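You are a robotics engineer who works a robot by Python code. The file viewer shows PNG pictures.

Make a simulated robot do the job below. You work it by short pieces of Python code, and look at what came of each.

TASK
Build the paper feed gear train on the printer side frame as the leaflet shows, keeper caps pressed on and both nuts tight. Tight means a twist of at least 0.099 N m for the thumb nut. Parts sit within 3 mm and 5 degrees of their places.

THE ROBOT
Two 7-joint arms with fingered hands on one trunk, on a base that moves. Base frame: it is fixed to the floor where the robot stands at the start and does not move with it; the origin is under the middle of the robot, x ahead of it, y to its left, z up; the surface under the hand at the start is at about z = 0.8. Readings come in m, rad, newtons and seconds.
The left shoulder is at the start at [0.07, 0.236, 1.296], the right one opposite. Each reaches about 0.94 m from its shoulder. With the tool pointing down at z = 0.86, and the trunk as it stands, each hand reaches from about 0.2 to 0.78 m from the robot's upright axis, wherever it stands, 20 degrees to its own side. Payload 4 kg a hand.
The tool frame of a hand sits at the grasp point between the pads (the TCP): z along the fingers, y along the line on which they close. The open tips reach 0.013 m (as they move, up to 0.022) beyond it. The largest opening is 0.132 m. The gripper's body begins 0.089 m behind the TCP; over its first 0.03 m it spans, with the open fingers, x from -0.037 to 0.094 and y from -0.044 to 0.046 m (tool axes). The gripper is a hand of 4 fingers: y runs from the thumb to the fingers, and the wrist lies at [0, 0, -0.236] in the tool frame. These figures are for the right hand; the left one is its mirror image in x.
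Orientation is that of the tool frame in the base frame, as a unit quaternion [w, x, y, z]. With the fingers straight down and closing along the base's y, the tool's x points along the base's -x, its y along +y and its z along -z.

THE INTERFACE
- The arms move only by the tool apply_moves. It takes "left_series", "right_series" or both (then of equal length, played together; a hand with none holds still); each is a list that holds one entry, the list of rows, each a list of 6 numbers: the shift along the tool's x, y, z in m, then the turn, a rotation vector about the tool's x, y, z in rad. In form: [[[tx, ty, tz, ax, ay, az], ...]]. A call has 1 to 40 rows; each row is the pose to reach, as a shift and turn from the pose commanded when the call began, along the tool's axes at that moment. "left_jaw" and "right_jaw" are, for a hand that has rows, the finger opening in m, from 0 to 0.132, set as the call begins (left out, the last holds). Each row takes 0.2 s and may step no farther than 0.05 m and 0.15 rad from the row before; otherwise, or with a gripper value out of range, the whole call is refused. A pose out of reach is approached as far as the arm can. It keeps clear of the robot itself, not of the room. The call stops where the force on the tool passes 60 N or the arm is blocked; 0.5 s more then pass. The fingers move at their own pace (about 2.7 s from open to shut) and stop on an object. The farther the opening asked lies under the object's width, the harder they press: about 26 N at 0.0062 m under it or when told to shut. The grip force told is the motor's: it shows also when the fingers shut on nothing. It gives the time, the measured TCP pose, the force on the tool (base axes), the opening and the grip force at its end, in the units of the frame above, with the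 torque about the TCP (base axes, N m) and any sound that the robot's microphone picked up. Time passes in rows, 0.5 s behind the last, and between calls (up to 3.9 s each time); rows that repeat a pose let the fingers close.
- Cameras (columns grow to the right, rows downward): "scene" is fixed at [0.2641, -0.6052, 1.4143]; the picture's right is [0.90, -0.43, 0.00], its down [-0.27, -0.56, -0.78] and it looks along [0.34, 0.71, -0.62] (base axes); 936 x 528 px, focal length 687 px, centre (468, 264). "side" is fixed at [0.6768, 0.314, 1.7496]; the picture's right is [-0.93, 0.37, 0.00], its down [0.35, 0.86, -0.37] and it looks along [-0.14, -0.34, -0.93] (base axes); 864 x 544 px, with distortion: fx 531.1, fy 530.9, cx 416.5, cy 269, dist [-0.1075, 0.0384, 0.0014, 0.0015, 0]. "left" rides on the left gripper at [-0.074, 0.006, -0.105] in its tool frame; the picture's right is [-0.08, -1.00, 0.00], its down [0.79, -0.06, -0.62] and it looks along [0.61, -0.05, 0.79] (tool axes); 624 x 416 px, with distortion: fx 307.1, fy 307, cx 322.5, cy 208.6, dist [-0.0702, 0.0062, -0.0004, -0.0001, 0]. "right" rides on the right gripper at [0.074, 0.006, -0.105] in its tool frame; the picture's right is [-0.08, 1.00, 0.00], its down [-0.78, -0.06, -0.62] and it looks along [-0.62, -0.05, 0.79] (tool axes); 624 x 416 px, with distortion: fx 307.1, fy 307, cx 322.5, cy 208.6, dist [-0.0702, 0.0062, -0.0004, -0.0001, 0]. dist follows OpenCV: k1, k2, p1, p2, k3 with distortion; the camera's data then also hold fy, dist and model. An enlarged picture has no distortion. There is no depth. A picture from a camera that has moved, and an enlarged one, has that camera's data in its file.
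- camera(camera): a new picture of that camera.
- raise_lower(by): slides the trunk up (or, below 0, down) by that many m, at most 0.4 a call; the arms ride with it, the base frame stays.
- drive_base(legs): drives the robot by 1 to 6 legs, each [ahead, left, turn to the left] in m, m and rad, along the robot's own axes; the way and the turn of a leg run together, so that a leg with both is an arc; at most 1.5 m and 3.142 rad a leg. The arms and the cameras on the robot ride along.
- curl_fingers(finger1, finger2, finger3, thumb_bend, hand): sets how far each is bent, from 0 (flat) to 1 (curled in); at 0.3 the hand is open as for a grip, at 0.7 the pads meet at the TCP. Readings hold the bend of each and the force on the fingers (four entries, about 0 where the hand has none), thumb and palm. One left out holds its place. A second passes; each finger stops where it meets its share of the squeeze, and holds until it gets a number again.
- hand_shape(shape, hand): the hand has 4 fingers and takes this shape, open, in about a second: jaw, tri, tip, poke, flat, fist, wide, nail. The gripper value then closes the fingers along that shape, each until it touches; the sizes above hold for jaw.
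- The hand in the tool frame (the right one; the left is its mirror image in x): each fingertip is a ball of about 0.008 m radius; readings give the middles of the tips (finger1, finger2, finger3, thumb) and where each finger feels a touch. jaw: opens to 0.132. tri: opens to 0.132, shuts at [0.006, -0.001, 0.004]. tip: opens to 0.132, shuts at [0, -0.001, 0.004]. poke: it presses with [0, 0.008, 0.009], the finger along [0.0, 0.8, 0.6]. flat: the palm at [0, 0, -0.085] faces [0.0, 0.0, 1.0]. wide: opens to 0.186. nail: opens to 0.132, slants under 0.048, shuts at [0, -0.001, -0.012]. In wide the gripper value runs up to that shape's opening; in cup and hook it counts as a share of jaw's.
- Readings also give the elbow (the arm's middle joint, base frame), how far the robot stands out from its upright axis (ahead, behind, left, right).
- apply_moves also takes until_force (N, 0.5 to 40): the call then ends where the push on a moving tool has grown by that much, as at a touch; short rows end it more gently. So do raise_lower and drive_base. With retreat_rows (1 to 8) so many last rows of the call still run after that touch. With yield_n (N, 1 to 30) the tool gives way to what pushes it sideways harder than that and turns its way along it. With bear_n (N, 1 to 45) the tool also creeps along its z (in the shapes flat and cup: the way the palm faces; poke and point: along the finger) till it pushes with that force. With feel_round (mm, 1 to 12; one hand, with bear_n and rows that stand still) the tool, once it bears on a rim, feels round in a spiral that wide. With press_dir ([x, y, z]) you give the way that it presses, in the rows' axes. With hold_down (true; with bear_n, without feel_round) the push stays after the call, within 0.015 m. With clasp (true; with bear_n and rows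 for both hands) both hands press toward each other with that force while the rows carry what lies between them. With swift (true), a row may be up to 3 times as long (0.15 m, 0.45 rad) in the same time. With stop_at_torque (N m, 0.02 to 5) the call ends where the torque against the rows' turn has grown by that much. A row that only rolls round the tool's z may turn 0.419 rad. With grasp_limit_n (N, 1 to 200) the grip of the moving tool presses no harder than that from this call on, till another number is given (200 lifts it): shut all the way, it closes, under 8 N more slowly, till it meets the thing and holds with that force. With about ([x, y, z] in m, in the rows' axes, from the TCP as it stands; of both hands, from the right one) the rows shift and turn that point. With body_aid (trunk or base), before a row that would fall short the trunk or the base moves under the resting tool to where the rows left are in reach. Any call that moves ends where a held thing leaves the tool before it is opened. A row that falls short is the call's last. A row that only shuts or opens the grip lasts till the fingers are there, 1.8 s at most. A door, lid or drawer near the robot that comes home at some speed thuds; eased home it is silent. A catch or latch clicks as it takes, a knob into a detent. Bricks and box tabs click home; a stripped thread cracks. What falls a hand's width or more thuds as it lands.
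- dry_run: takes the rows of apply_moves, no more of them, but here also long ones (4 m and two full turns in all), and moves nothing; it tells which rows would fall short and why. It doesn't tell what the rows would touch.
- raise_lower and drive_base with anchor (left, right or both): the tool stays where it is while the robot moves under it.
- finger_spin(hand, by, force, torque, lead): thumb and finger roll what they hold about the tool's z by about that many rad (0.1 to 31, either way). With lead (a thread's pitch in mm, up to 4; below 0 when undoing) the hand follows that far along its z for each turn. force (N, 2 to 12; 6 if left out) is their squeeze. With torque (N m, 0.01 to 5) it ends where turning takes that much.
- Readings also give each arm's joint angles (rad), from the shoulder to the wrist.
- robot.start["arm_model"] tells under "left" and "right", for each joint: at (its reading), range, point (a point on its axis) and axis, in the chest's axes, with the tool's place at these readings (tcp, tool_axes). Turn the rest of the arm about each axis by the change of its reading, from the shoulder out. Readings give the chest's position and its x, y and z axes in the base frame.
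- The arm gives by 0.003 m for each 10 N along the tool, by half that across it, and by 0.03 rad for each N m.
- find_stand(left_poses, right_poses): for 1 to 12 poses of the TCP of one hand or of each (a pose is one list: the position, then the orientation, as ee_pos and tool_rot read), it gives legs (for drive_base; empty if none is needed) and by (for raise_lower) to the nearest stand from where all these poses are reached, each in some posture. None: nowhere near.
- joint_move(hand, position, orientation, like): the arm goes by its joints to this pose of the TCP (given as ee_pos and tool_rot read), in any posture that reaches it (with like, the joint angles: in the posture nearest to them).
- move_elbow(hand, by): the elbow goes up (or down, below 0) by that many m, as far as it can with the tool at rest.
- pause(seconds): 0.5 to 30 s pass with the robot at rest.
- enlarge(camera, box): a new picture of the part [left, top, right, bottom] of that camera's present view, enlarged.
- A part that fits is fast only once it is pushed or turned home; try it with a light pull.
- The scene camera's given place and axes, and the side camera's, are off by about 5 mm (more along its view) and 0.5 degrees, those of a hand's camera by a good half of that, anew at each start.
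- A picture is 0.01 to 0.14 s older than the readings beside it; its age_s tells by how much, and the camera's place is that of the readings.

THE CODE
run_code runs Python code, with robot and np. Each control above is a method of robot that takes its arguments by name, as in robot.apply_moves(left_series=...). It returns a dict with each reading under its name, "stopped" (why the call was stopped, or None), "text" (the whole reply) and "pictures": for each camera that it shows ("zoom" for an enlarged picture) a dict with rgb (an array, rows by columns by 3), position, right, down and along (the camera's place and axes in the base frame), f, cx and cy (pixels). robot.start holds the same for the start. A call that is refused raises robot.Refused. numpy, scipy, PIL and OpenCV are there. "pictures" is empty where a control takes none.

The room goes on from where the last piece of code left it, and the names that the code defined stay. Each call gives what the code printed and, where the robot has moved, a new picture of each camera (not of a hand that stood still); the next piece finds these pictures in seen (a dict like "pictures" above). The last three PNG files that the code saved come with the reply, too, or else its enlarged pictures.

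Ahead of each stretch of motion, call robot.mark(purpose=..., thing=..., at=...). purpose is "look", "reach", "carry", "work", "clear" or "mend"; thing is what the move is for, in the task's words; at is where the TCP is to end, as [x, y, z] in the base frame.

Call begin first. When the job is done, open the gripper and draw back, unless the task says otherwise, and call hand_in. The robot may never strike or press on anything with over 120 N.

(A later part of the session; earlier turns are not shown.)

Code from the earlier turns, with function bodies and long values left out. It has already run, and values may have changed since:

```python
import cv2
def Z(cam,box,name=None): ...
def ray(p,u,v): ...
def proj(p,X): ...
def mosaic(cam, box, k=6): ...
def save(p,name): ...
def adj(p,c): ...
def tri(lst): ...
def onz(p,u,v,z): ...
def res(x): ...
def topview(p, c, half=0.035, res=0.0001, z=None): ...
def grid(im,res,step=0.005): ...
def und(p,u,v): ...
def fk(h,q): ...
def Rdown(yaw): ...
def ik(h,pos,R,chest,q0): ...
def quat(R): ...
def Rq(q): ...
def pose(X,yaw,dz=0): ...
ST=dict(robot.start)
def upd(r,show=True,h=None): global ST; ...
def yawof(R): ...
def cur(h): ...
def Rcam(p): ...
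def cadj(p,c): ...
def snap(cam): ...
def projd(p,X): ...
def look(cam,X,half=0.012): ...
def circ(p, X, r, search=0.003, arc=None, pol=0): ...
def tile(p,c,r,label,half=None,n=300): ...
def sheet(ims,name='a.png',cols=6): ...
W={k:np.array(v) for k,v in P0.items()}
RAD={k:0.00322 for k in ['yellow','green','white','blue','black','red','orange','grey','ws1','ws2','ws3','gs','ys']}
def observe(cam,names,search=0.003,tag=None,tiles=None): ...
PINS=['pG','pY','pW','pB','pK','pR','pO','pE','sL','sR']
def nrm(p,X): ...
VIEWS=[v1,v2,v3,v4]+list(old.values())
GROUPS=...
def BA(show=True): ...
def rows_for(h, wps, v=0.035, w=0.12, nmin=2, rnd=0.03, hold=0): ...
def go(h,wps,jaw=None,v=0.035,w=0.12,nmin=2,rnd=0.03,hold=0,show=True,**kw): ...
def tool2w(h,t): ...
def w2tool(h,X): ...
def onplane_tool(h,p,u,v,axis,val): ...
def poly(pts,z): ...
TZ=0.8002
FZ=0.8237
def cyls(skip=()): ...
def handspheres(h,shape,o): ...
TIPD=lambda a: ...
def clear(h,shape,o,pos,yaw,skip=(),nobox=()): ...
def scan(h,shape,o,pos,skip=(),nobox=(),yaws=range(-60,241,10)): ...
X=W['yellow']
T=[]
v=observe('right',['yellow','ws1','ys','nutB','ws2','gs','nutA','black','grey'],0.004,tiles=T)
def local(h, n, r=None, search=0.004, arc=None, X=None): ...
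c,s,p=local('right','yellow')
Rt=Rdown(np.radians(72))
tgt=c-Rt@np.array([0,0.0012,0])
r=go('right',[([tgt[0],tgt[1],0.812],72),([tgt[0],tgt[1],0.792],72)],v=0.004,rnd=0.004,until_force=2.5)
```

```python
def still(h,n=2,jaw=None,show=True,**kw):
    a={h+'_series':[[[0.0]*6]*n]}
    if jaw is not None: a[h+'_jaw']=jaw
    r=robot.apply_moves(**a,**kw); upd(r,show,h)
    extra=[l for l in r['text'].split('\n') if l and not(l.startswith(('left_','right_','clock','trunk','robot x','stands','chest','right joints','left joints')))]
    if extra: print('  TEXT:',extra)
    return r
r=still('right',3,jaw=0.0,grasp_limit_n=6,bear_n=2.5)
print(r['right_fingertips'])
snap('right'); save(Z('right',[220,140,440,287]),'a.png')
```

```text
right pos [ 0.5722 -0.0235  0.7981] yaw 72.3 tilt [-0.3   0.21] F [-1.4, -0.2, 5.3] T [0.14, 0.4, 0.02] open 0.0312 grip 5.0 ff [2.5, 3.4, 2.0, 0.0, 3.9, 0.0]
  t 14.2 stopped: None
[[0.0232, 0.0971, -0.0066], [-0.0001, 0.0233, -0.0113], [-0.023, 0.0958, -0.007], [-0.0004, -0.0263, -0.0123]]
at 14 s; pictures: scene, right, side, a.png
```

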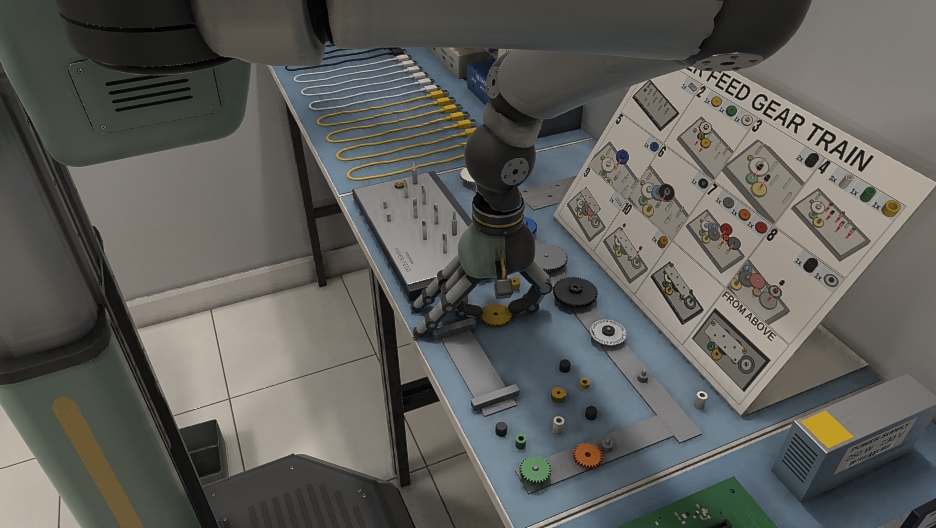

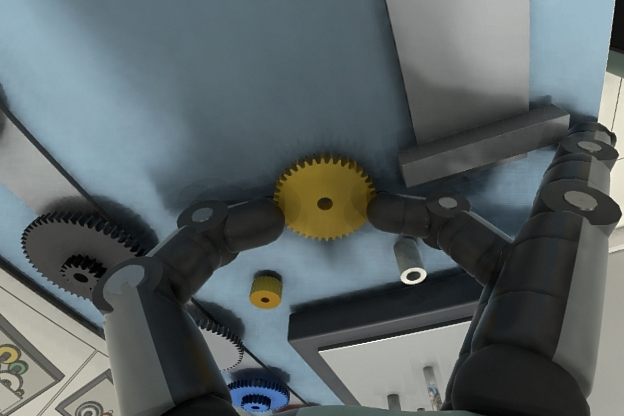

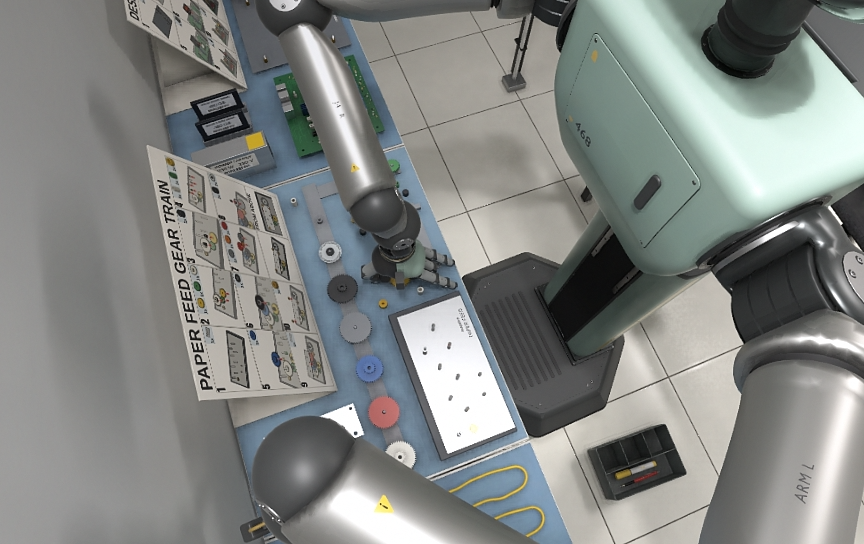

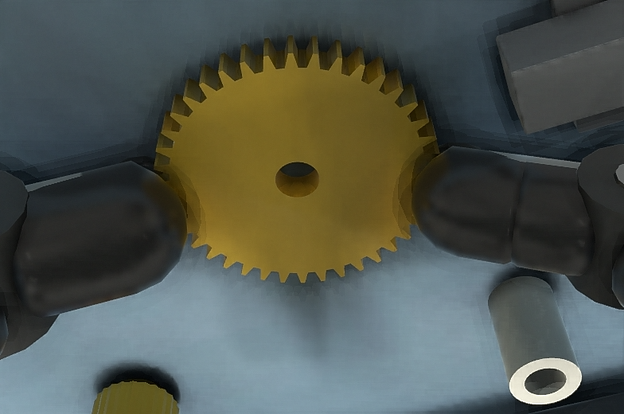

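```python
robot.mark(purpose='carry',thing='yellow gear',at=[0.515,0.202,0.822])
p0,R0=cur('right')
r=go('right',[(p0+[0,0,0.03],None)],v=0.008)
print(r['right_fingertips'])
snap('right'); snap('scene'); a=Z('right',[220,140,440,287])
b=look('scene',tool2w('right',[0,0,-0.004]),0.03)
save(np.hstack([a['rgb'],b['rgb'][57:57+a['rgb'].shape[0]]]),'a.png')
```

```text
right pos [ 0.5756 -0.0245  0.8278] yaw 72.2 tilt [0.41 0.02] F [0.0, -0.1, 0.3] T [-0.02, 0.02, 0.0] open 0.0313 grip 5.8 ff [0.1, 5.2, 0.0, 0.0, 5.1, 0.1]
  t 15.7 stopped: None
  TEXT: ["right joints allow a turn about the tool's z of: [2.793, -3.491]"]
[[0.0226, 0.0831, 0.0027], [-0.0001, 0.0233, -0.0113], [-0.0231, 0.0784, 0.003], [-0.0004, -0.0263, -0.0123]]
at 16 s; pictures: scene, right, side, a.png
```

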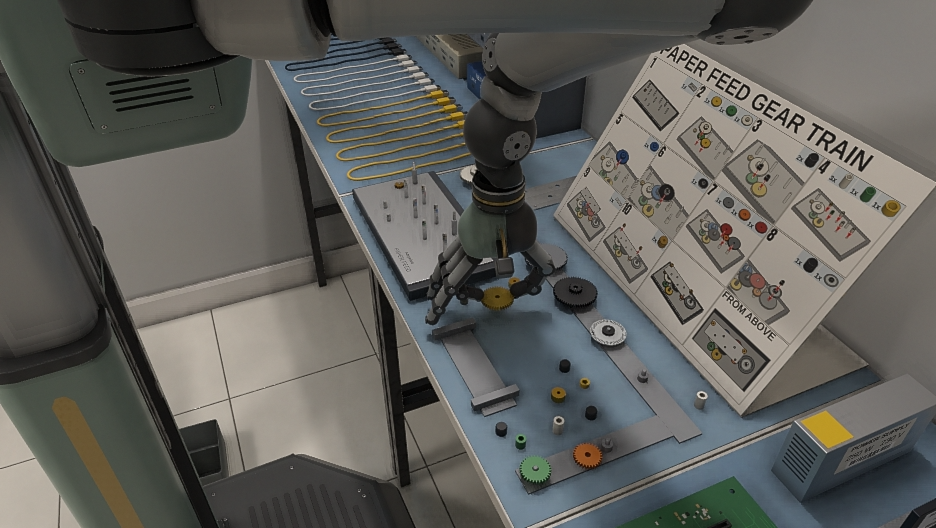

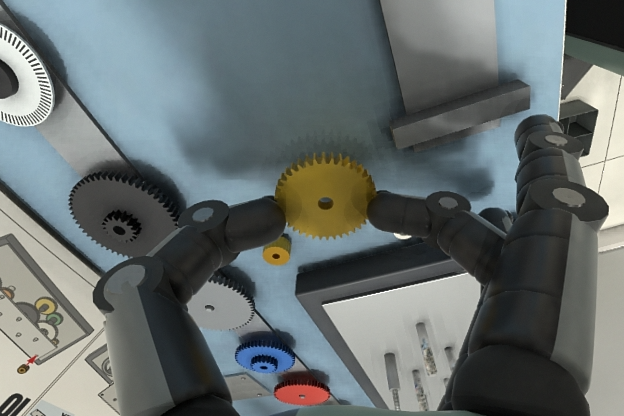

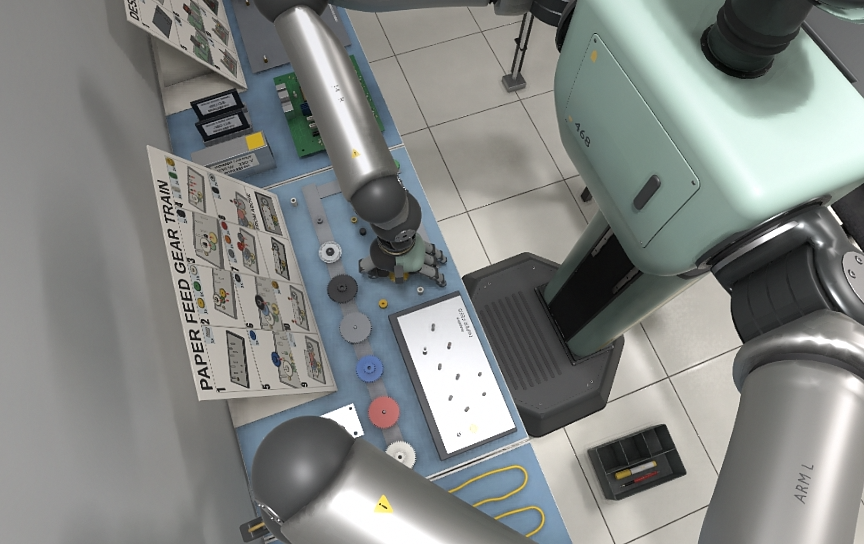

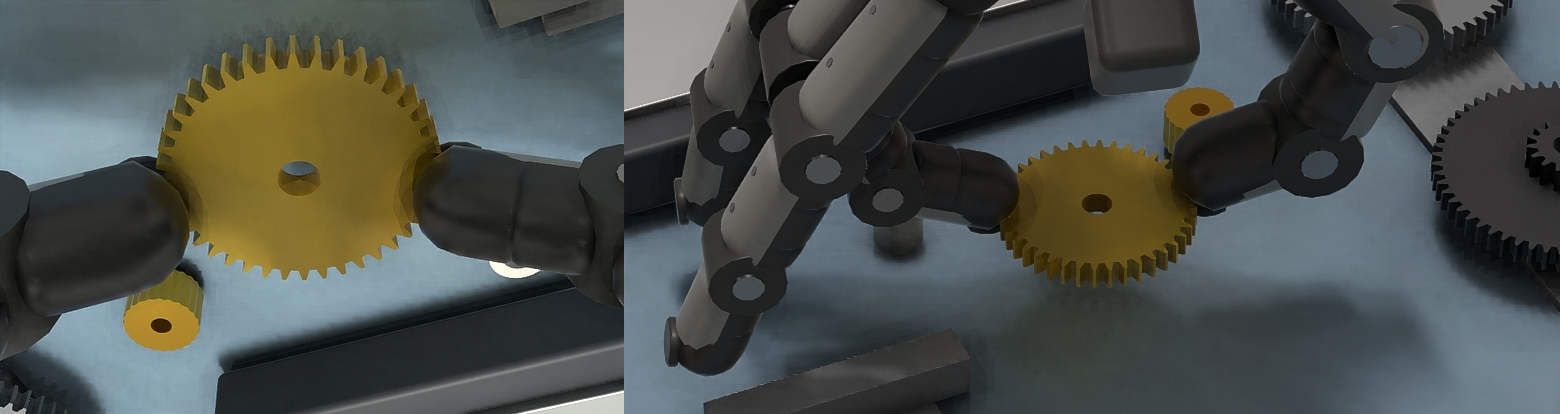

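```python
r=robot.camera(camera='right'); print(r['text']); print([k for k in r if k!='pictures'])
print(ST['right_bend'])
```

```text
taken
['stopped', 'text', 'taken']
[0.22, 0.66, 0.27, 0.47]
at 16 s; pictures: none, as the robot has not moved
```

```python
def toolcam(h,p):
    # the picture's camera expressed in a level frame tied to the tool (x=-tool x, y=tool y, z=-tool z)
    p0,R=cur(h); F=np.diag([-1.,1,-1])@R.T; q=dict(p)
    q['position']=F@(np.array(p['position'])-p0)
    for k in('right','down','along'): q[k]=F@np.array(p[k])
    return q
def inhand(h,r,ztool,guess=(0,0),search=0.005,arc=None):
    snap(h); t=np.array([guess[0],guess[1],ztool]); p=look(h,tool2w(h,t),max(0.012,1.5*r)); q=toolcam(h,p)
    c,s=circ(q,t*[-1,1,-1],r,search,arc); return c*[-1,1,-1],s,tile(q,c,r,'in hand',n=400)
HT,s,im=inhand('right',0.00322,-0.0069); print(HT,s)
def tcp_for(X,t,yaw): return np.array(X)-Rdown(np.radians(yaw))@np.array(t)
HB=HT+[0,0,0.005]
tg=tcp_for(W['pY']+[0,0,0.007],HB,45); p0,_=cur('right')
r=go('right',[([p0[0],p0[1],0.888],70),([tg[0],tg[1],0.888],45),(tg,45)],v=0.03,rnd=0.03)
print(r['right_fingertips'])
HT,s,im=inhand('right',0.00322,-0.0069); print(HT,s,tool2w('right',HT),W['pY'])
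a=Z('right',[220,120,440,267]); snap('scene'); b=look('scene',W['pY'],0.03)
save(np.hstack([a['rgb'],b['rgb'][57:57+a['rgb'].shape[0]]]),'a.png')
```

```text
[ 0.0021  0.     -0.0069] 5.5021796226501465
right pos [0.5152 0.204  0.8388] yaw 45.2 tilt [-0.18  0.42] F [-0.2, 0.8, 0.6] T [-0.02, 0.03, -0.01] open 0.0313 grip 5.7 ff [0.0, 5.1, 0.0, 0.0, 5.1, 0.0]
  t 19.5 stopped: None
  TEXT: ["right joints allow a turn about the tool's z of: [1.92, -2.269]"]
[[0.0224, 0.079, 0.0029], [-0.0001, 0.0233, -0.0113], [-0.0231, 0.0784, 0.003], [-0.0004, -0.0263, -0.0123]]
[ 0.0005 -0.0009 -0.0069] 6.719796180725098 [0.5155 0.203  0.8457] [0.515  0.2025 0.8358]
at 20 s; pictures: scene, right, side, a.png
```

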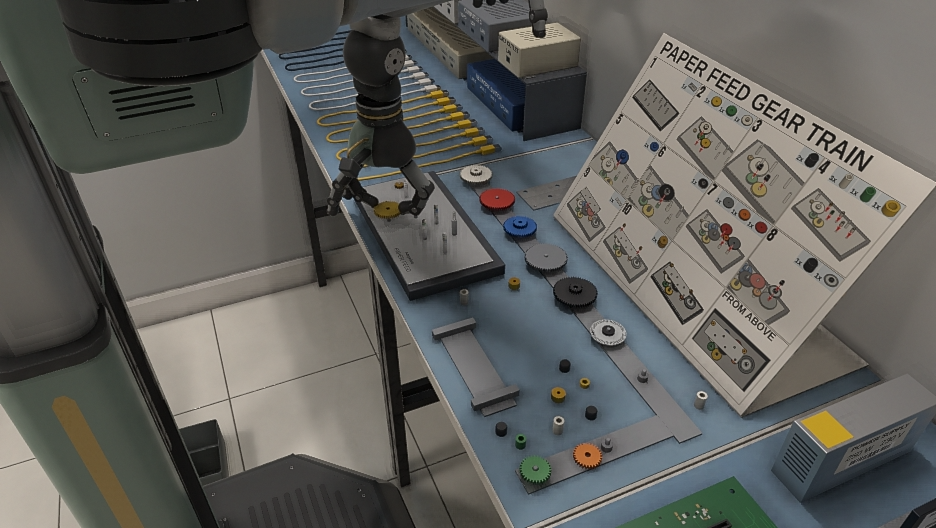

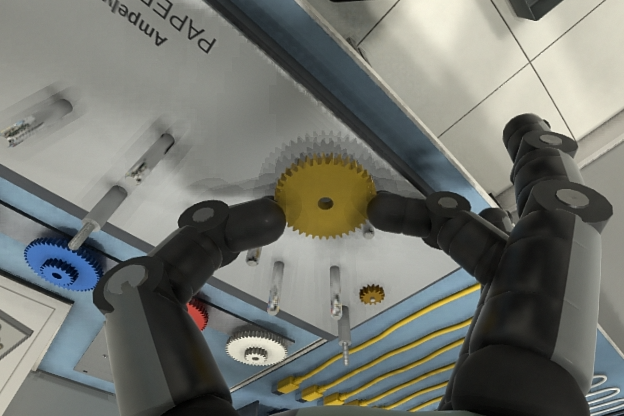

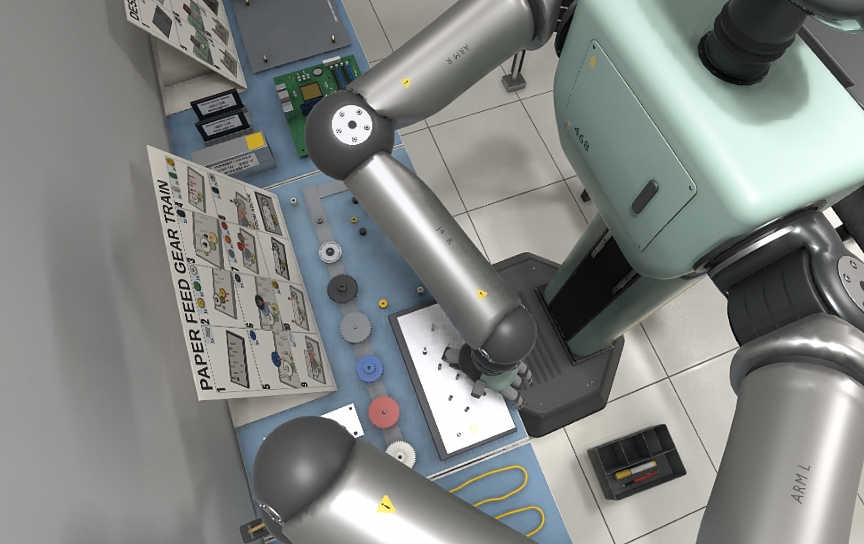

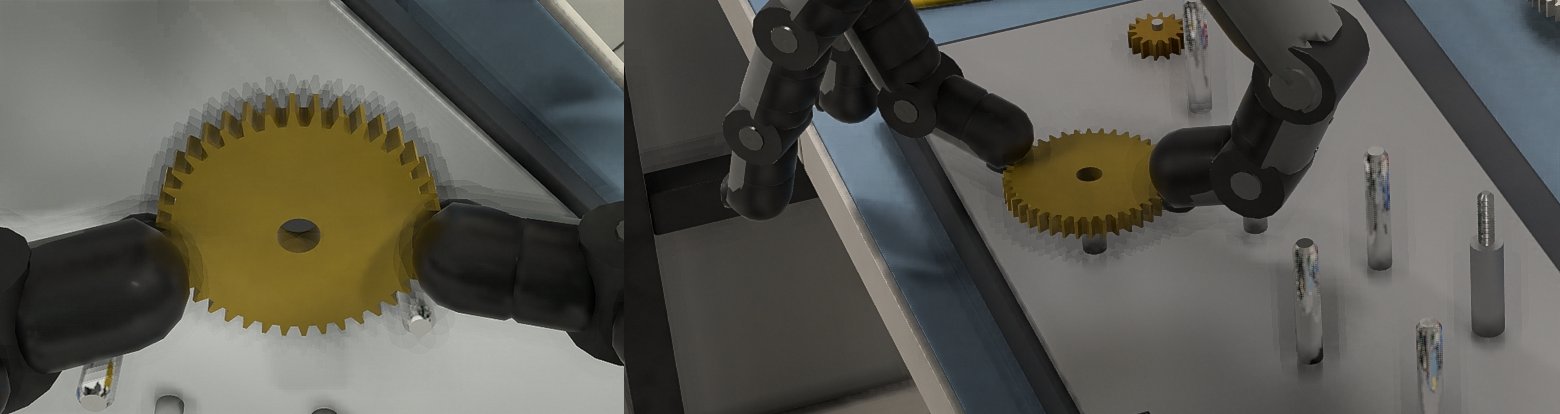

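```python
for n in PINS: RAD[n]=0.0019 if n[0]=='p' else 0.0011
RAD['mot']=0.0015
T=[]
v=observe('right',['pG','pW','pB','pK','pO','pE','sL','mot','white','blue'],0.0018,tiles=T)
Xh=tool2w('right',HT); p=look('scene',Xh); c,s=circ(p,Xh,0.00322,0.003); print('scene hole',c,s,c-W['pY'])
T.append(tile(p,c,0.00322,'scene hole')); T.append(cv2.resize(im,(300,300)))
sheet(T,'a.png',6)
```

```text
right pG [-1.83 -1.4 ] 5.5 | right pW [-2.04 -1.72] 7.0 | right pB [-1.47 -1.  ] 6.6 | right pK [-1.86 -1.1 ] 6.9 | right pO [-1.5   1.03] 5.9 | right sL [-1.86 -1.43] 6.1 | right mot [0.93 1.43] 10.5 | right white [0.77 0.93] 12.0 | right blue [0.83 0.9 ] 11.9 | 
scene hole [0.5149 0.2022 0.8457] 7.512983322143555 [-0.0002 -0.0002  0.0099]
at 20 s; pictures: a.png
```

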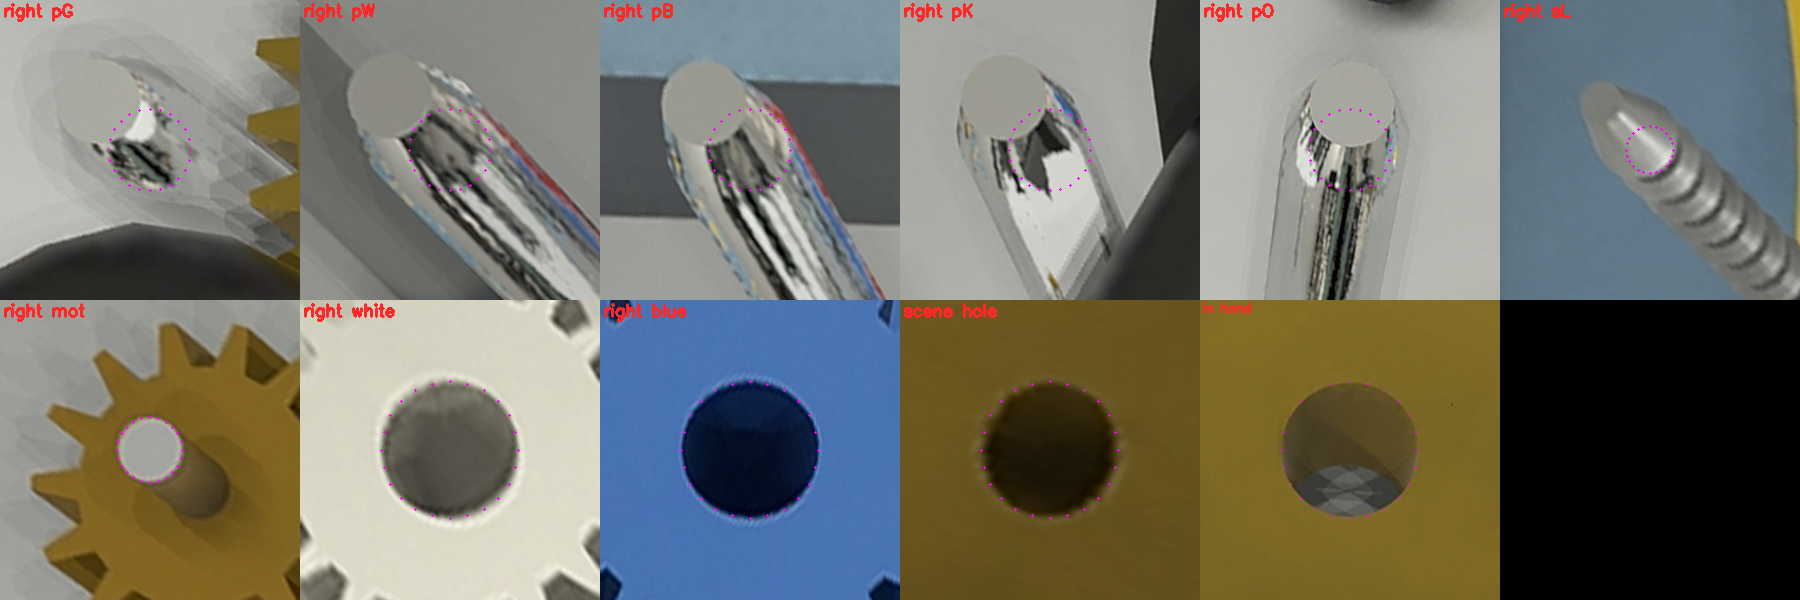

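```python
def pintip(p,X,r=0.002,search=0.003):
    res=0.00006; half=search+r+0.0012
    im=topview(p,X,half,res).astype(np.float32); n=im.shape[0]
    im=cv2.GaussianBlur(im,(0,0),0.8)
    k=int((r+0.0006)/res)+1; yy,xx=np.mgrid[-k:k+1,-k:k+1]*res; d=np.hypot(xx,yy)
    K=(d<r-0.00025).astype(np.float32); K/=K.sum()
    m=cv2.filter2D(im,-1,K); sd=np.sqrt(np.maximum(cv2.filter2D(im*im,-1,K)-m*m,0).sum(-1))
    e=np.zeros((n,n),np.float32)
    for t in np.linspace(0,2*np.pi,48,endpoint=False):
        Mx=np.float32([[1,0,-(r+0.00022)/res*np.cos(t)],[0,1,-(r+0.00022)/res*np.sin(t)]])
        o=cv2.warpAffine(im,Mx,(n,n),borderMode=cv2.BORDER_REPLICATE)
        dd=np.linalg.norm(o-m,axis=-1); e+=np.minimum(dd,25)/48
    s=e/(sd+2.0); g=(np.arange(n)-n/2+0.5)*res
    s[(np.abs(g)[:,None]>search)|(np.abs(g)[None,:]>search)]=0
    s=cv2.GaussianBlur(s,(0,0),1.5)
    i,j=np.unravel_index(np.argmax(s),s.shape)
    return np.array(X)+[-g[i],-g[j],0],float(s[i,j])
def observe(cam,names,search=0.003,tag=None,tiles=None,quiet=False):
    snap(cam); v=dict(cam=cam,obs={},tag=tag,d={},s={})
    for n in names:
        p=look(cam,W[n])
        if p is None: continue
        c,s=pintip(p,W[n],0.002 if n[0]=='p' else 0.001,search) if n in PINS else circ(p,W[n],RAD[n],search)
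        v['obs'][n]=tuple(nrm(p,c)); v['pose']=p['raw']; v['d'][n]=c-W[n]; v['s'][n]=s
        if not quiet: print(cam,n,np.round((c-W[n])[:2]*1000,2),round(s,1),end=' | ')
        if tiles is not None: tiles.append(tile(p,c,RAD[n],'%s %s'%(cam,n),n=240))
    print(); return v
T=[]
v=observe('right',['pG','pW','pB','pK','pO','sL','mot','white','blue'],0.0025,tiles=T); sheet(T,'b.png',9)
VP=[v]
def nudge(h,d,**kw):
    p0,R0=cur(h); return go(h,[(p0+np.array(x),None) for x in d],**kw)
r=nudge('right',[[0.0001,0.0003,-0.003],[0.0001,0.0003,-0.019]],v=0.003,rnd=0,until_force=2.5)
snap('right'); a=Z('right',[220,120,440,267]); snap('scene'); b=look('scene',W['pY'],0.03)
save(np.hstack([a['rgb'],b['rgb'][57:57+a['rgb'].shape[0]]]),'a.png')
```

```text
right pG [0.45 1.11] 4.9 | right pW [0.57 1.11] 5.3 | right pB [0.75 1.11] 6.1 | right pK [0.63 1.05] 6.3 | right pO [0.63 0.93] 5.3 | right sL [0.36 0.9 ] 4.1 | right mot [0.93 1.43] 10.4 | right white [0.77 0.93] 12.0 | right blue [0.83 0.9 ] 11.8 | 
right pos [0.5147 0.2054 0.8242] yaw 45.2 tilt [-0.18  0.42] F [-1.3, 0.2, 2.0] T [0.01, 0.0, 0.02] open 0.0312 grip 6.4 ff [0.0, 6.4, 0.0, 0.0, 5.2, 0.0]
  t 21.9 stopped: stopped in row 9 (right hand): the force on the tool changed by as much as was asked; the commanded pose now lies on the row's line, as far along as the tool got
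  TEXT: ["right joints allow a turn about the tool's z of: [1.92, -4.363]", "stopped in row 9 (right hand): the force on the tool changed by as much as was asked; the commanded pose now lies on the row's line, as far along as the tool got"]
at 22 s; pictures: scene, right, side, a.png
```

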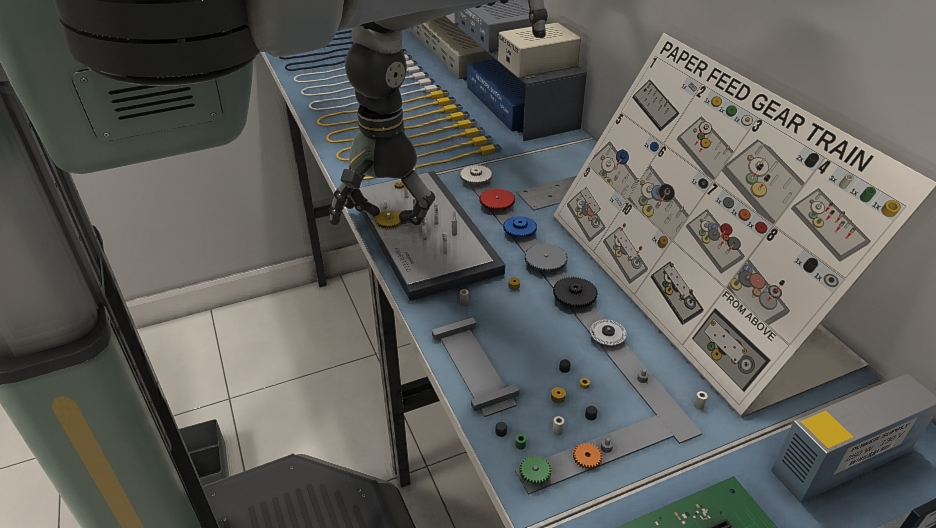

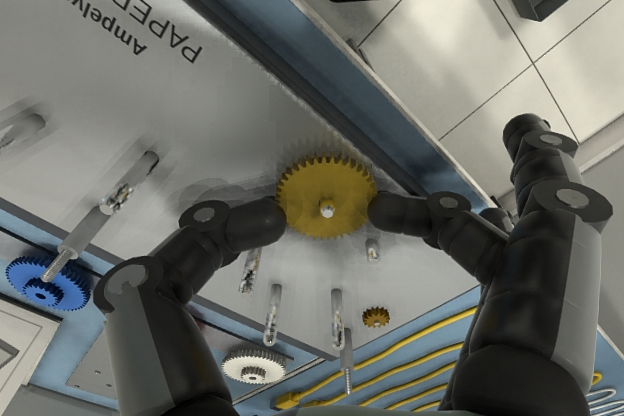

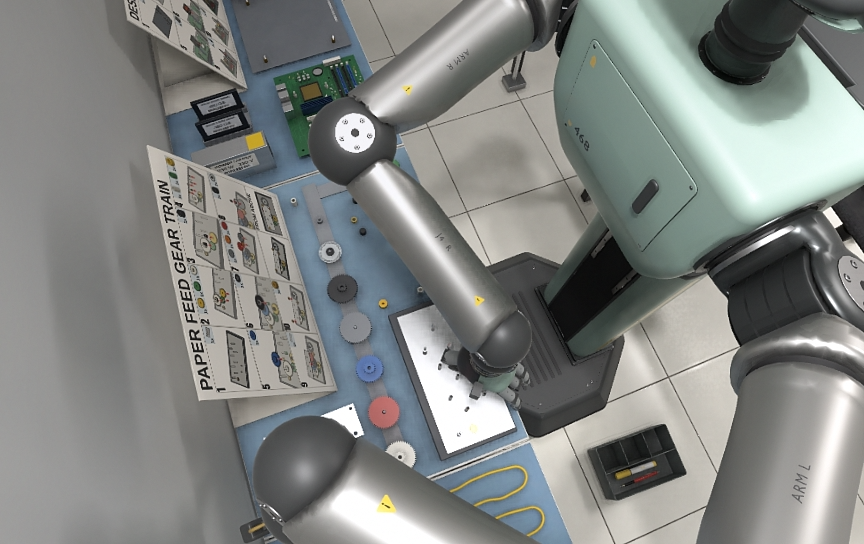

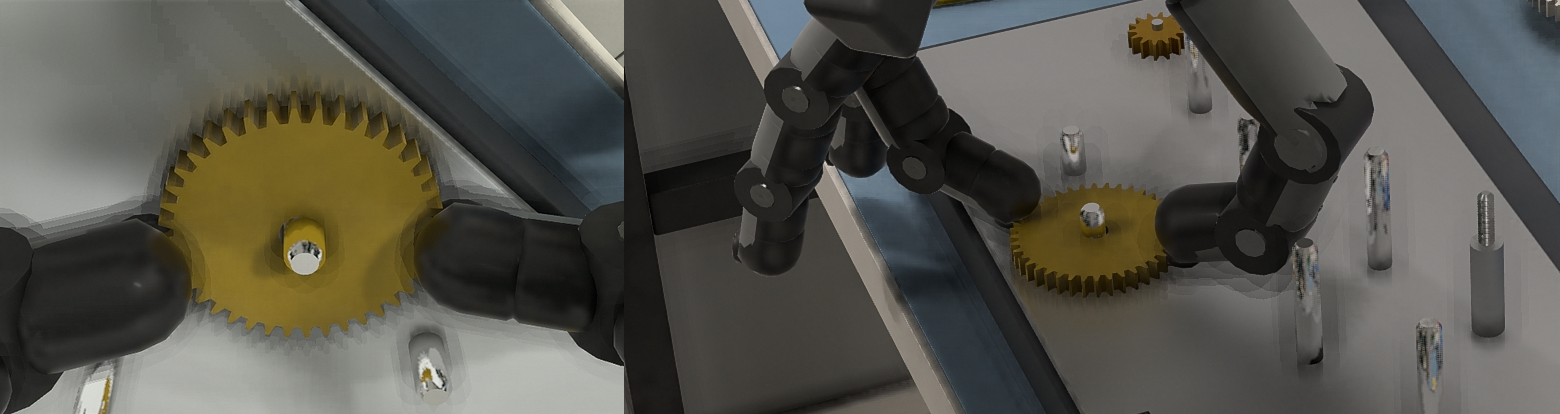

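```python
def release(h,jaw,up,thing,wait=2,v=0.02,show=True):
    p0,R0=cur(h); robot.mark(purpose='clear',thing=thing,at=[float(x) for x in p0+[0,0,up]])
    rows=[[0.0]*6]*wait+rows_for(h,[(p0+[0,0,up],None)],v=v)
    r=robot.apply_moves(**{h+'_series':[rows],h+'_jaw':jaw}); upd(r,show,h); return r
r=release('right',0.043,0.052,'yellow gear'); print(r['right_fingertips'])
def retire(n):
    for vv in VIEWS:
        if n in vv['obs']: vv['obs'][n+'_0']=vv['obs'].pop(n)
    W[n+'_0']=W[n].copy()
    for g in GROUPS:
        if n in g: g[g.index(n)]=n+'_0'
def placed(n,pin,z):
    retire(n); W[n]=np.array([W[pin][0],W[pin][1],z])
placed('yellow','pY',FZ+0.005)
snap('scene'); save(look('scene',W['pY'],0.03),'a.png')
X=W['green']
scan('right','nail',0.04,[X[0],X[1],0.809],['green'])
scan('right','tip',0.042,[X[0],X[1],0.818],['green'])
X=W['pG']
scan('right','nail',0.032,[X[0],X[1],FZ-0.002],['green'],['fplate','base'])
scan('right','tip',0.036,[X[0],X[1],FZ+0.0128],['green'],['fplate','base'])
```

```text
right pos [0.5147 0.2036 0.8766] yaw 45.2 tilt [-0.07  0.47] F [1.6, 0.3, -0.7] T [-0.01, 0.0, 0.0] open 0.0421 grip 0.1 ff [0.0, 0.0, 0.1, 0.1, 0.0, 0.1]
  t 24.7 stopped: None
[[0.023, 0.1017, -0.0125], [-0.0001, 0.0307, -0.0111], [-0.0221, 0.1009, -0.0118], [0.0001, -0.032, -0.0131]]
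right nail -60:1nutB -50:1nutB -40:4nutB -30:1nutB -20:1rail1 -10:1rail1 0:1rail1 10:1rail1 20:1rail1 30:7 40:11 50:10 60:10 70:10 80:10 90:10 100:10 110:10 120:8 130:7 140:9 150:6 160:4gs 170:3gs 180:3gs 190:5 200:9 210:12 220:11 230:10 240:10
right tip -60:2strip2 -50:3strip2 -40:5 -30:3gs -20:-1gs -10:-3gs 0:-1gs 10:2gs 20:7 30:7 40:5 50:3strip2 60:2strip2 70:2strip2 80:2strip2 90:2strip2 100:2strip2 110:2strip2 120:2strip2 130:3strip2 140:5 150:3gs 160:-1gs 170:-3gs 180:-1gs 190:2gs 200:7 210:7 220:5 230:3strip2 240:2strip2
right nail -60:-5pW -50:-3yellow -40:-10sL -30:-3yellow -20:-6pY -10:-7pY 0:-5pY 10:-3yellow 20:-3yellow 30:-7pK 40:-8pK 50:-1pK 60:3pB 70:-4pB 80:-4pB 90:-0pW 100:-7pW 110:-10pW 120:-5pW 130:-3yellow 140:-3yellow 150:-3yellow 160:-6pY 170:-7pY 180:-9pO 190:-3yellow 200:-11pR 210:-7pK 220:-8pK 230:-10pR 240:-2pR
right tip -60:-2pW -50:-5yellow -40:-5yellow -30:-5yellow -20:-5yellow -10:-5yellow 0:-5yellow 10:-5yellow 20:-5yellow 30:-4yellow 40:-1yellow 50:4yellow 60:8 70:12 80:6 90:0pW 100:-4pW 110:-5pW 120:-2pW 130:-5yellow 140:-5yellow 150:-5yellow 160:-5yellow 170:-5yellow 180:-9pO 190:-5yellow 200:-5yellow 210:-6pO 220:-1yellow 230:-4pR 240:3pR
at 25 s; pictures: scene, right, side, a.png
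```

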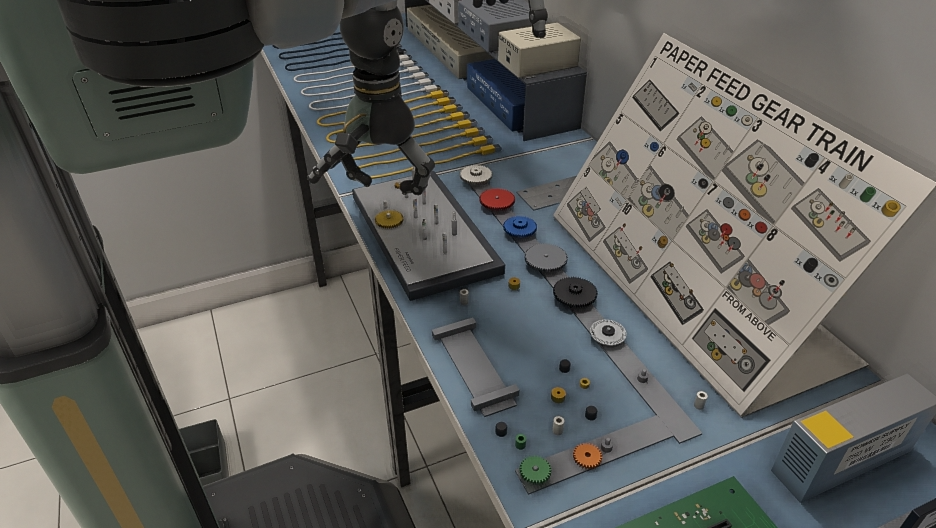

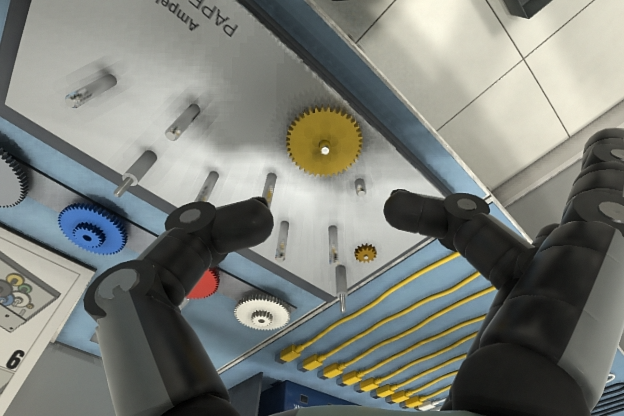

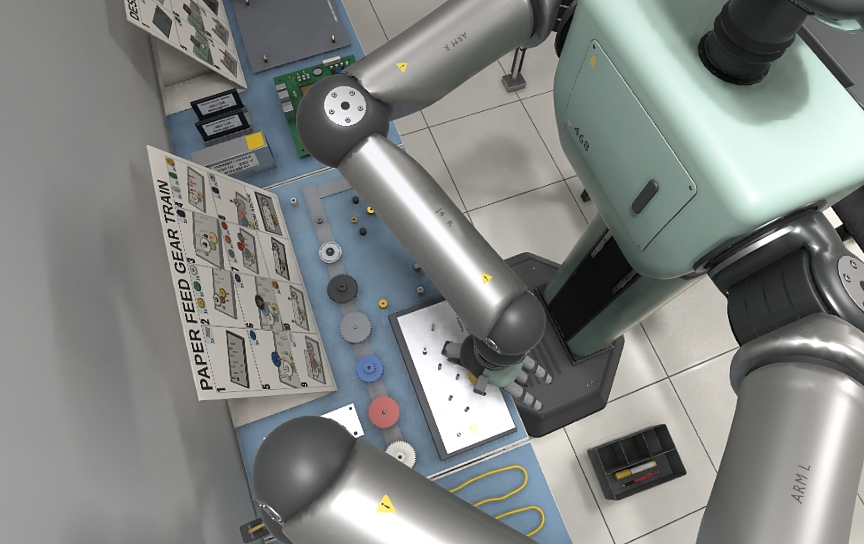

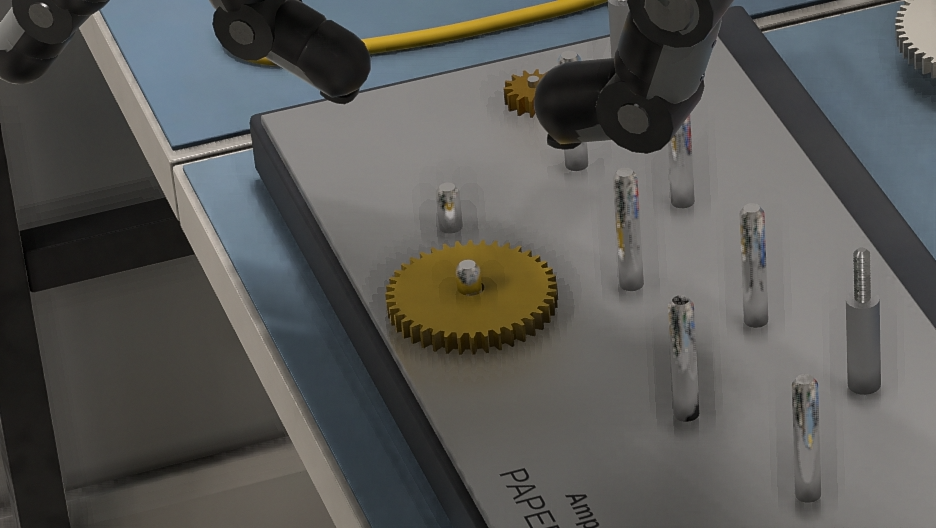

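```python
v=observe('right',['pG','pY','pW','pB','pO','pE','sR','sL','mot','white','blue'],0.0025); VP.append(v)
X=W['green']; robot.mark(purpose='reach',thing='green gear',at=[float(X[0]),float(X[1]),0.82])
go('right',[([0.51,0.15,0.90],45),([X[0],X[1],0.89],40)],v=0.045)
r=upd(robot.hand_shape(shape='tip',hand='right'),h='right')
r=go('right',[([X[0],X[1],0.84],40)],jaw=0.044,v=0.008)
print(r['right_fingertips'],r['right_bend'])
T=[]; v=observe('right',['green','gs','ws2','nutB','orange','ys'],0.003,tiles=T); VP.append(v)
sheet(T,'a.png')
```

```text
right pG [-0.39  2.19] 4.7 | right pY [-0.57  2.07] 1.6 | right pW [-0.21  2.31] 5.4 | right pB [0.03 2.25] 3.2 | right pO [-0.15  1.83] 6.3 | right pE [-0.09  1.77] 5.4 | right sR [0.   1.92] 7.3 | right sL [-0.12  2.28] 4.9 | right mot [0.07 2.68] 11.1 | right white [0.27 2.4 ] 11.9 | right blue [0.   1.97] 11.9 | 
right pos [ 0.5017 -0.2522  0.8908] yaw 40.1 tilt [-0.07 -0.15] F [0.1, -1.4, 0.2] T [-0.02, -0.05, 0.01] open 0.0426 grip 0.0 ff [0.0, 0.0, 0.2, 0.0, 0.1, 0.0]
  t 28.3 stopped: None
  TEXT: ["right joints allow a turn about the tool's z of: [2.618, -3.316]"]
right pos [ 0.5016 -0.2523  0.8908] yaw 40.1 tilt [-0.07 -0.15] F [-0.1, 0.5, 0.0] T [0.0, -0.04, -0.02] open 0.1277 grip 0.3 ff [0.0, 0.0, 0.0, 0.1, 0.0, 0.0]
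  t 29.2 stopped: None
right pos [ 0.5002 -0.2556  0.8406] yaw 40.1 tilt [-0.07 -0.15] F [0.1, 1.0, -0.1] T [-0.04, 0.01, 0.0] open 0.044 grip 0.9 ff [0.1, 0.1, 0.1, 0.0, 0.0, 0.1]
  t 31.5 stopped: None
  TEXT: ["right joints allow a turn about the tool's z of: [2.793, -3.142]"]
[[0.024, 0.1007, -0.0095], [0.0006, 0.0275, 0.0049], [-0.0221, 0.1009, -0.0118], [0.0002, -0.0343, 0.0041]] [0.02, 0.58, 0.01, 0.56]
right green [-0.87  0.7 ] 9.1 | right gs [-0.9   0.86] 12.6 | right ws2 [-0.76  0.84] 15.0 | right nutB [-0.67  0.97] 10.9 | right orange [-0.77  0.8 ] 11.2 | right ys [-0.5   1.03] 11.9 |
at 32 s; pictures: scene, right, side, a.png
```

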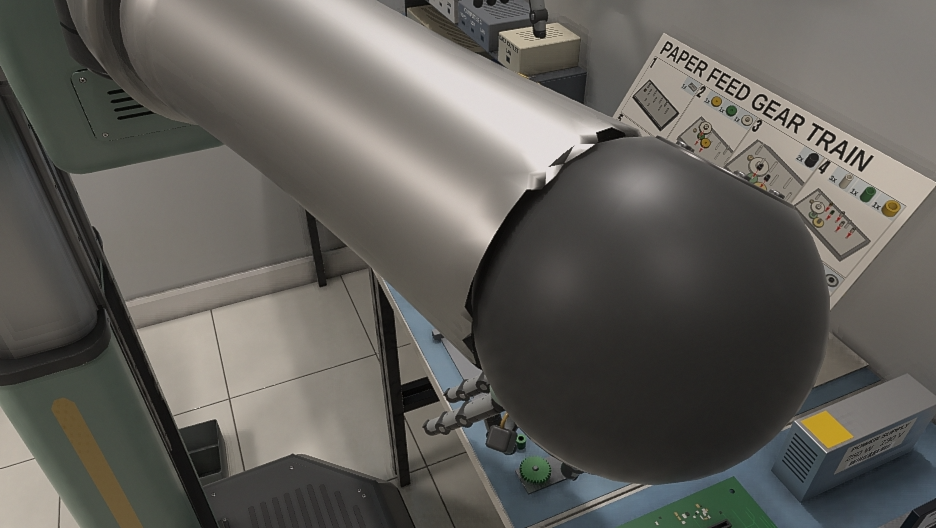

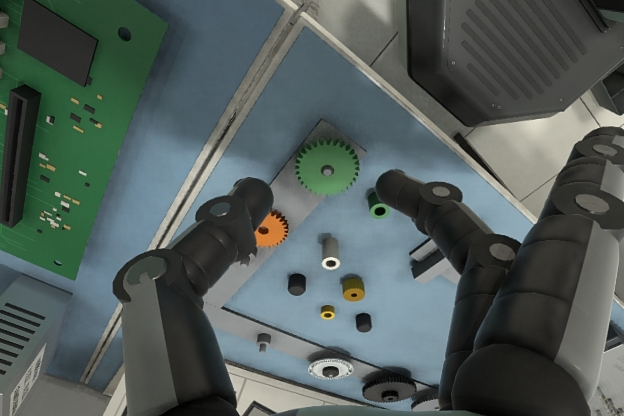

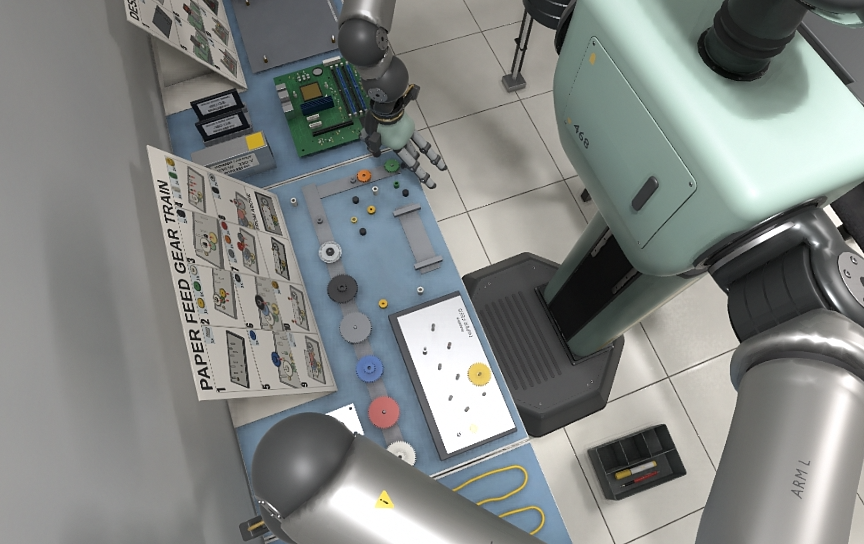

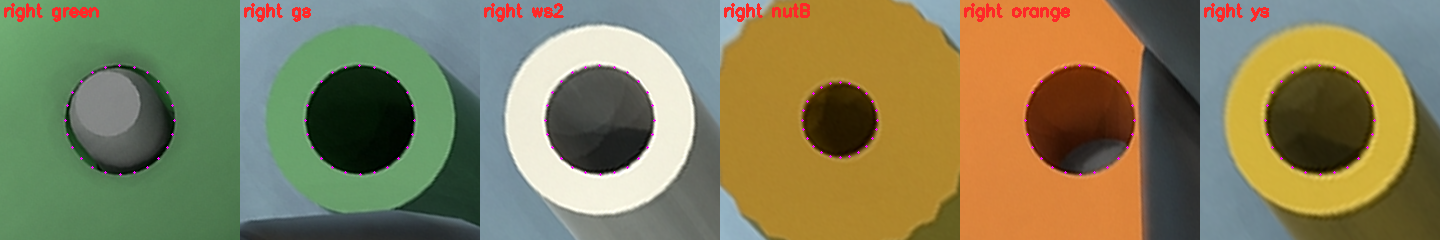

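```python
c=W['green']+v['d']['green']
tg=tcp_for(c,[0.0003,-0.0015,0],40); tg[2]=0.8195
go('right',[(tg,None)],v=0.007)
r=still('right',1,jaw=0.0,grasp_limit_n=6); print(r['right_fingertips'])
snap('right'); a=Z('right',[220,120,440,267]); save(a,'a.png')
```

```text
right pos [ 0.5    -0.2524  0.8204] yaw 40.1 tilt [-0.07 -0.15] F [-0.9, 0.0, 1.3] T [0.02, -0.03, -0.02] open 0.0439 grip 0.0 ff [0.0, 0.0, 0.1, 0.0, 0.1, 0.0]
  t 33.1 stopped: None
  TEXT: ["right joints allow a turn about the tool's z of: [2.793, -3.142]"]
right pos [ 0.5011 -0.2531  0.8202] yaw 40.1 tilt [-0.07 -0.15] F [1.4, -1.4, 0.9] T [-0.03, -0.02, 0.0] open 0.0245 grip 5.3 ff [0.1, 4.5, 0.1, 0.0, 6.3, 0.0]
  t 34.8 stopped: None
[[0.0231, 0.0941, -0.0047], [-0.0004, 0.0195, 0.0052], [-0.0227, 0.0921, -0.0036], [-0.0001, -0.023, 0.0035]]
at 35 s; pictures: scene, right, side, a.png
```

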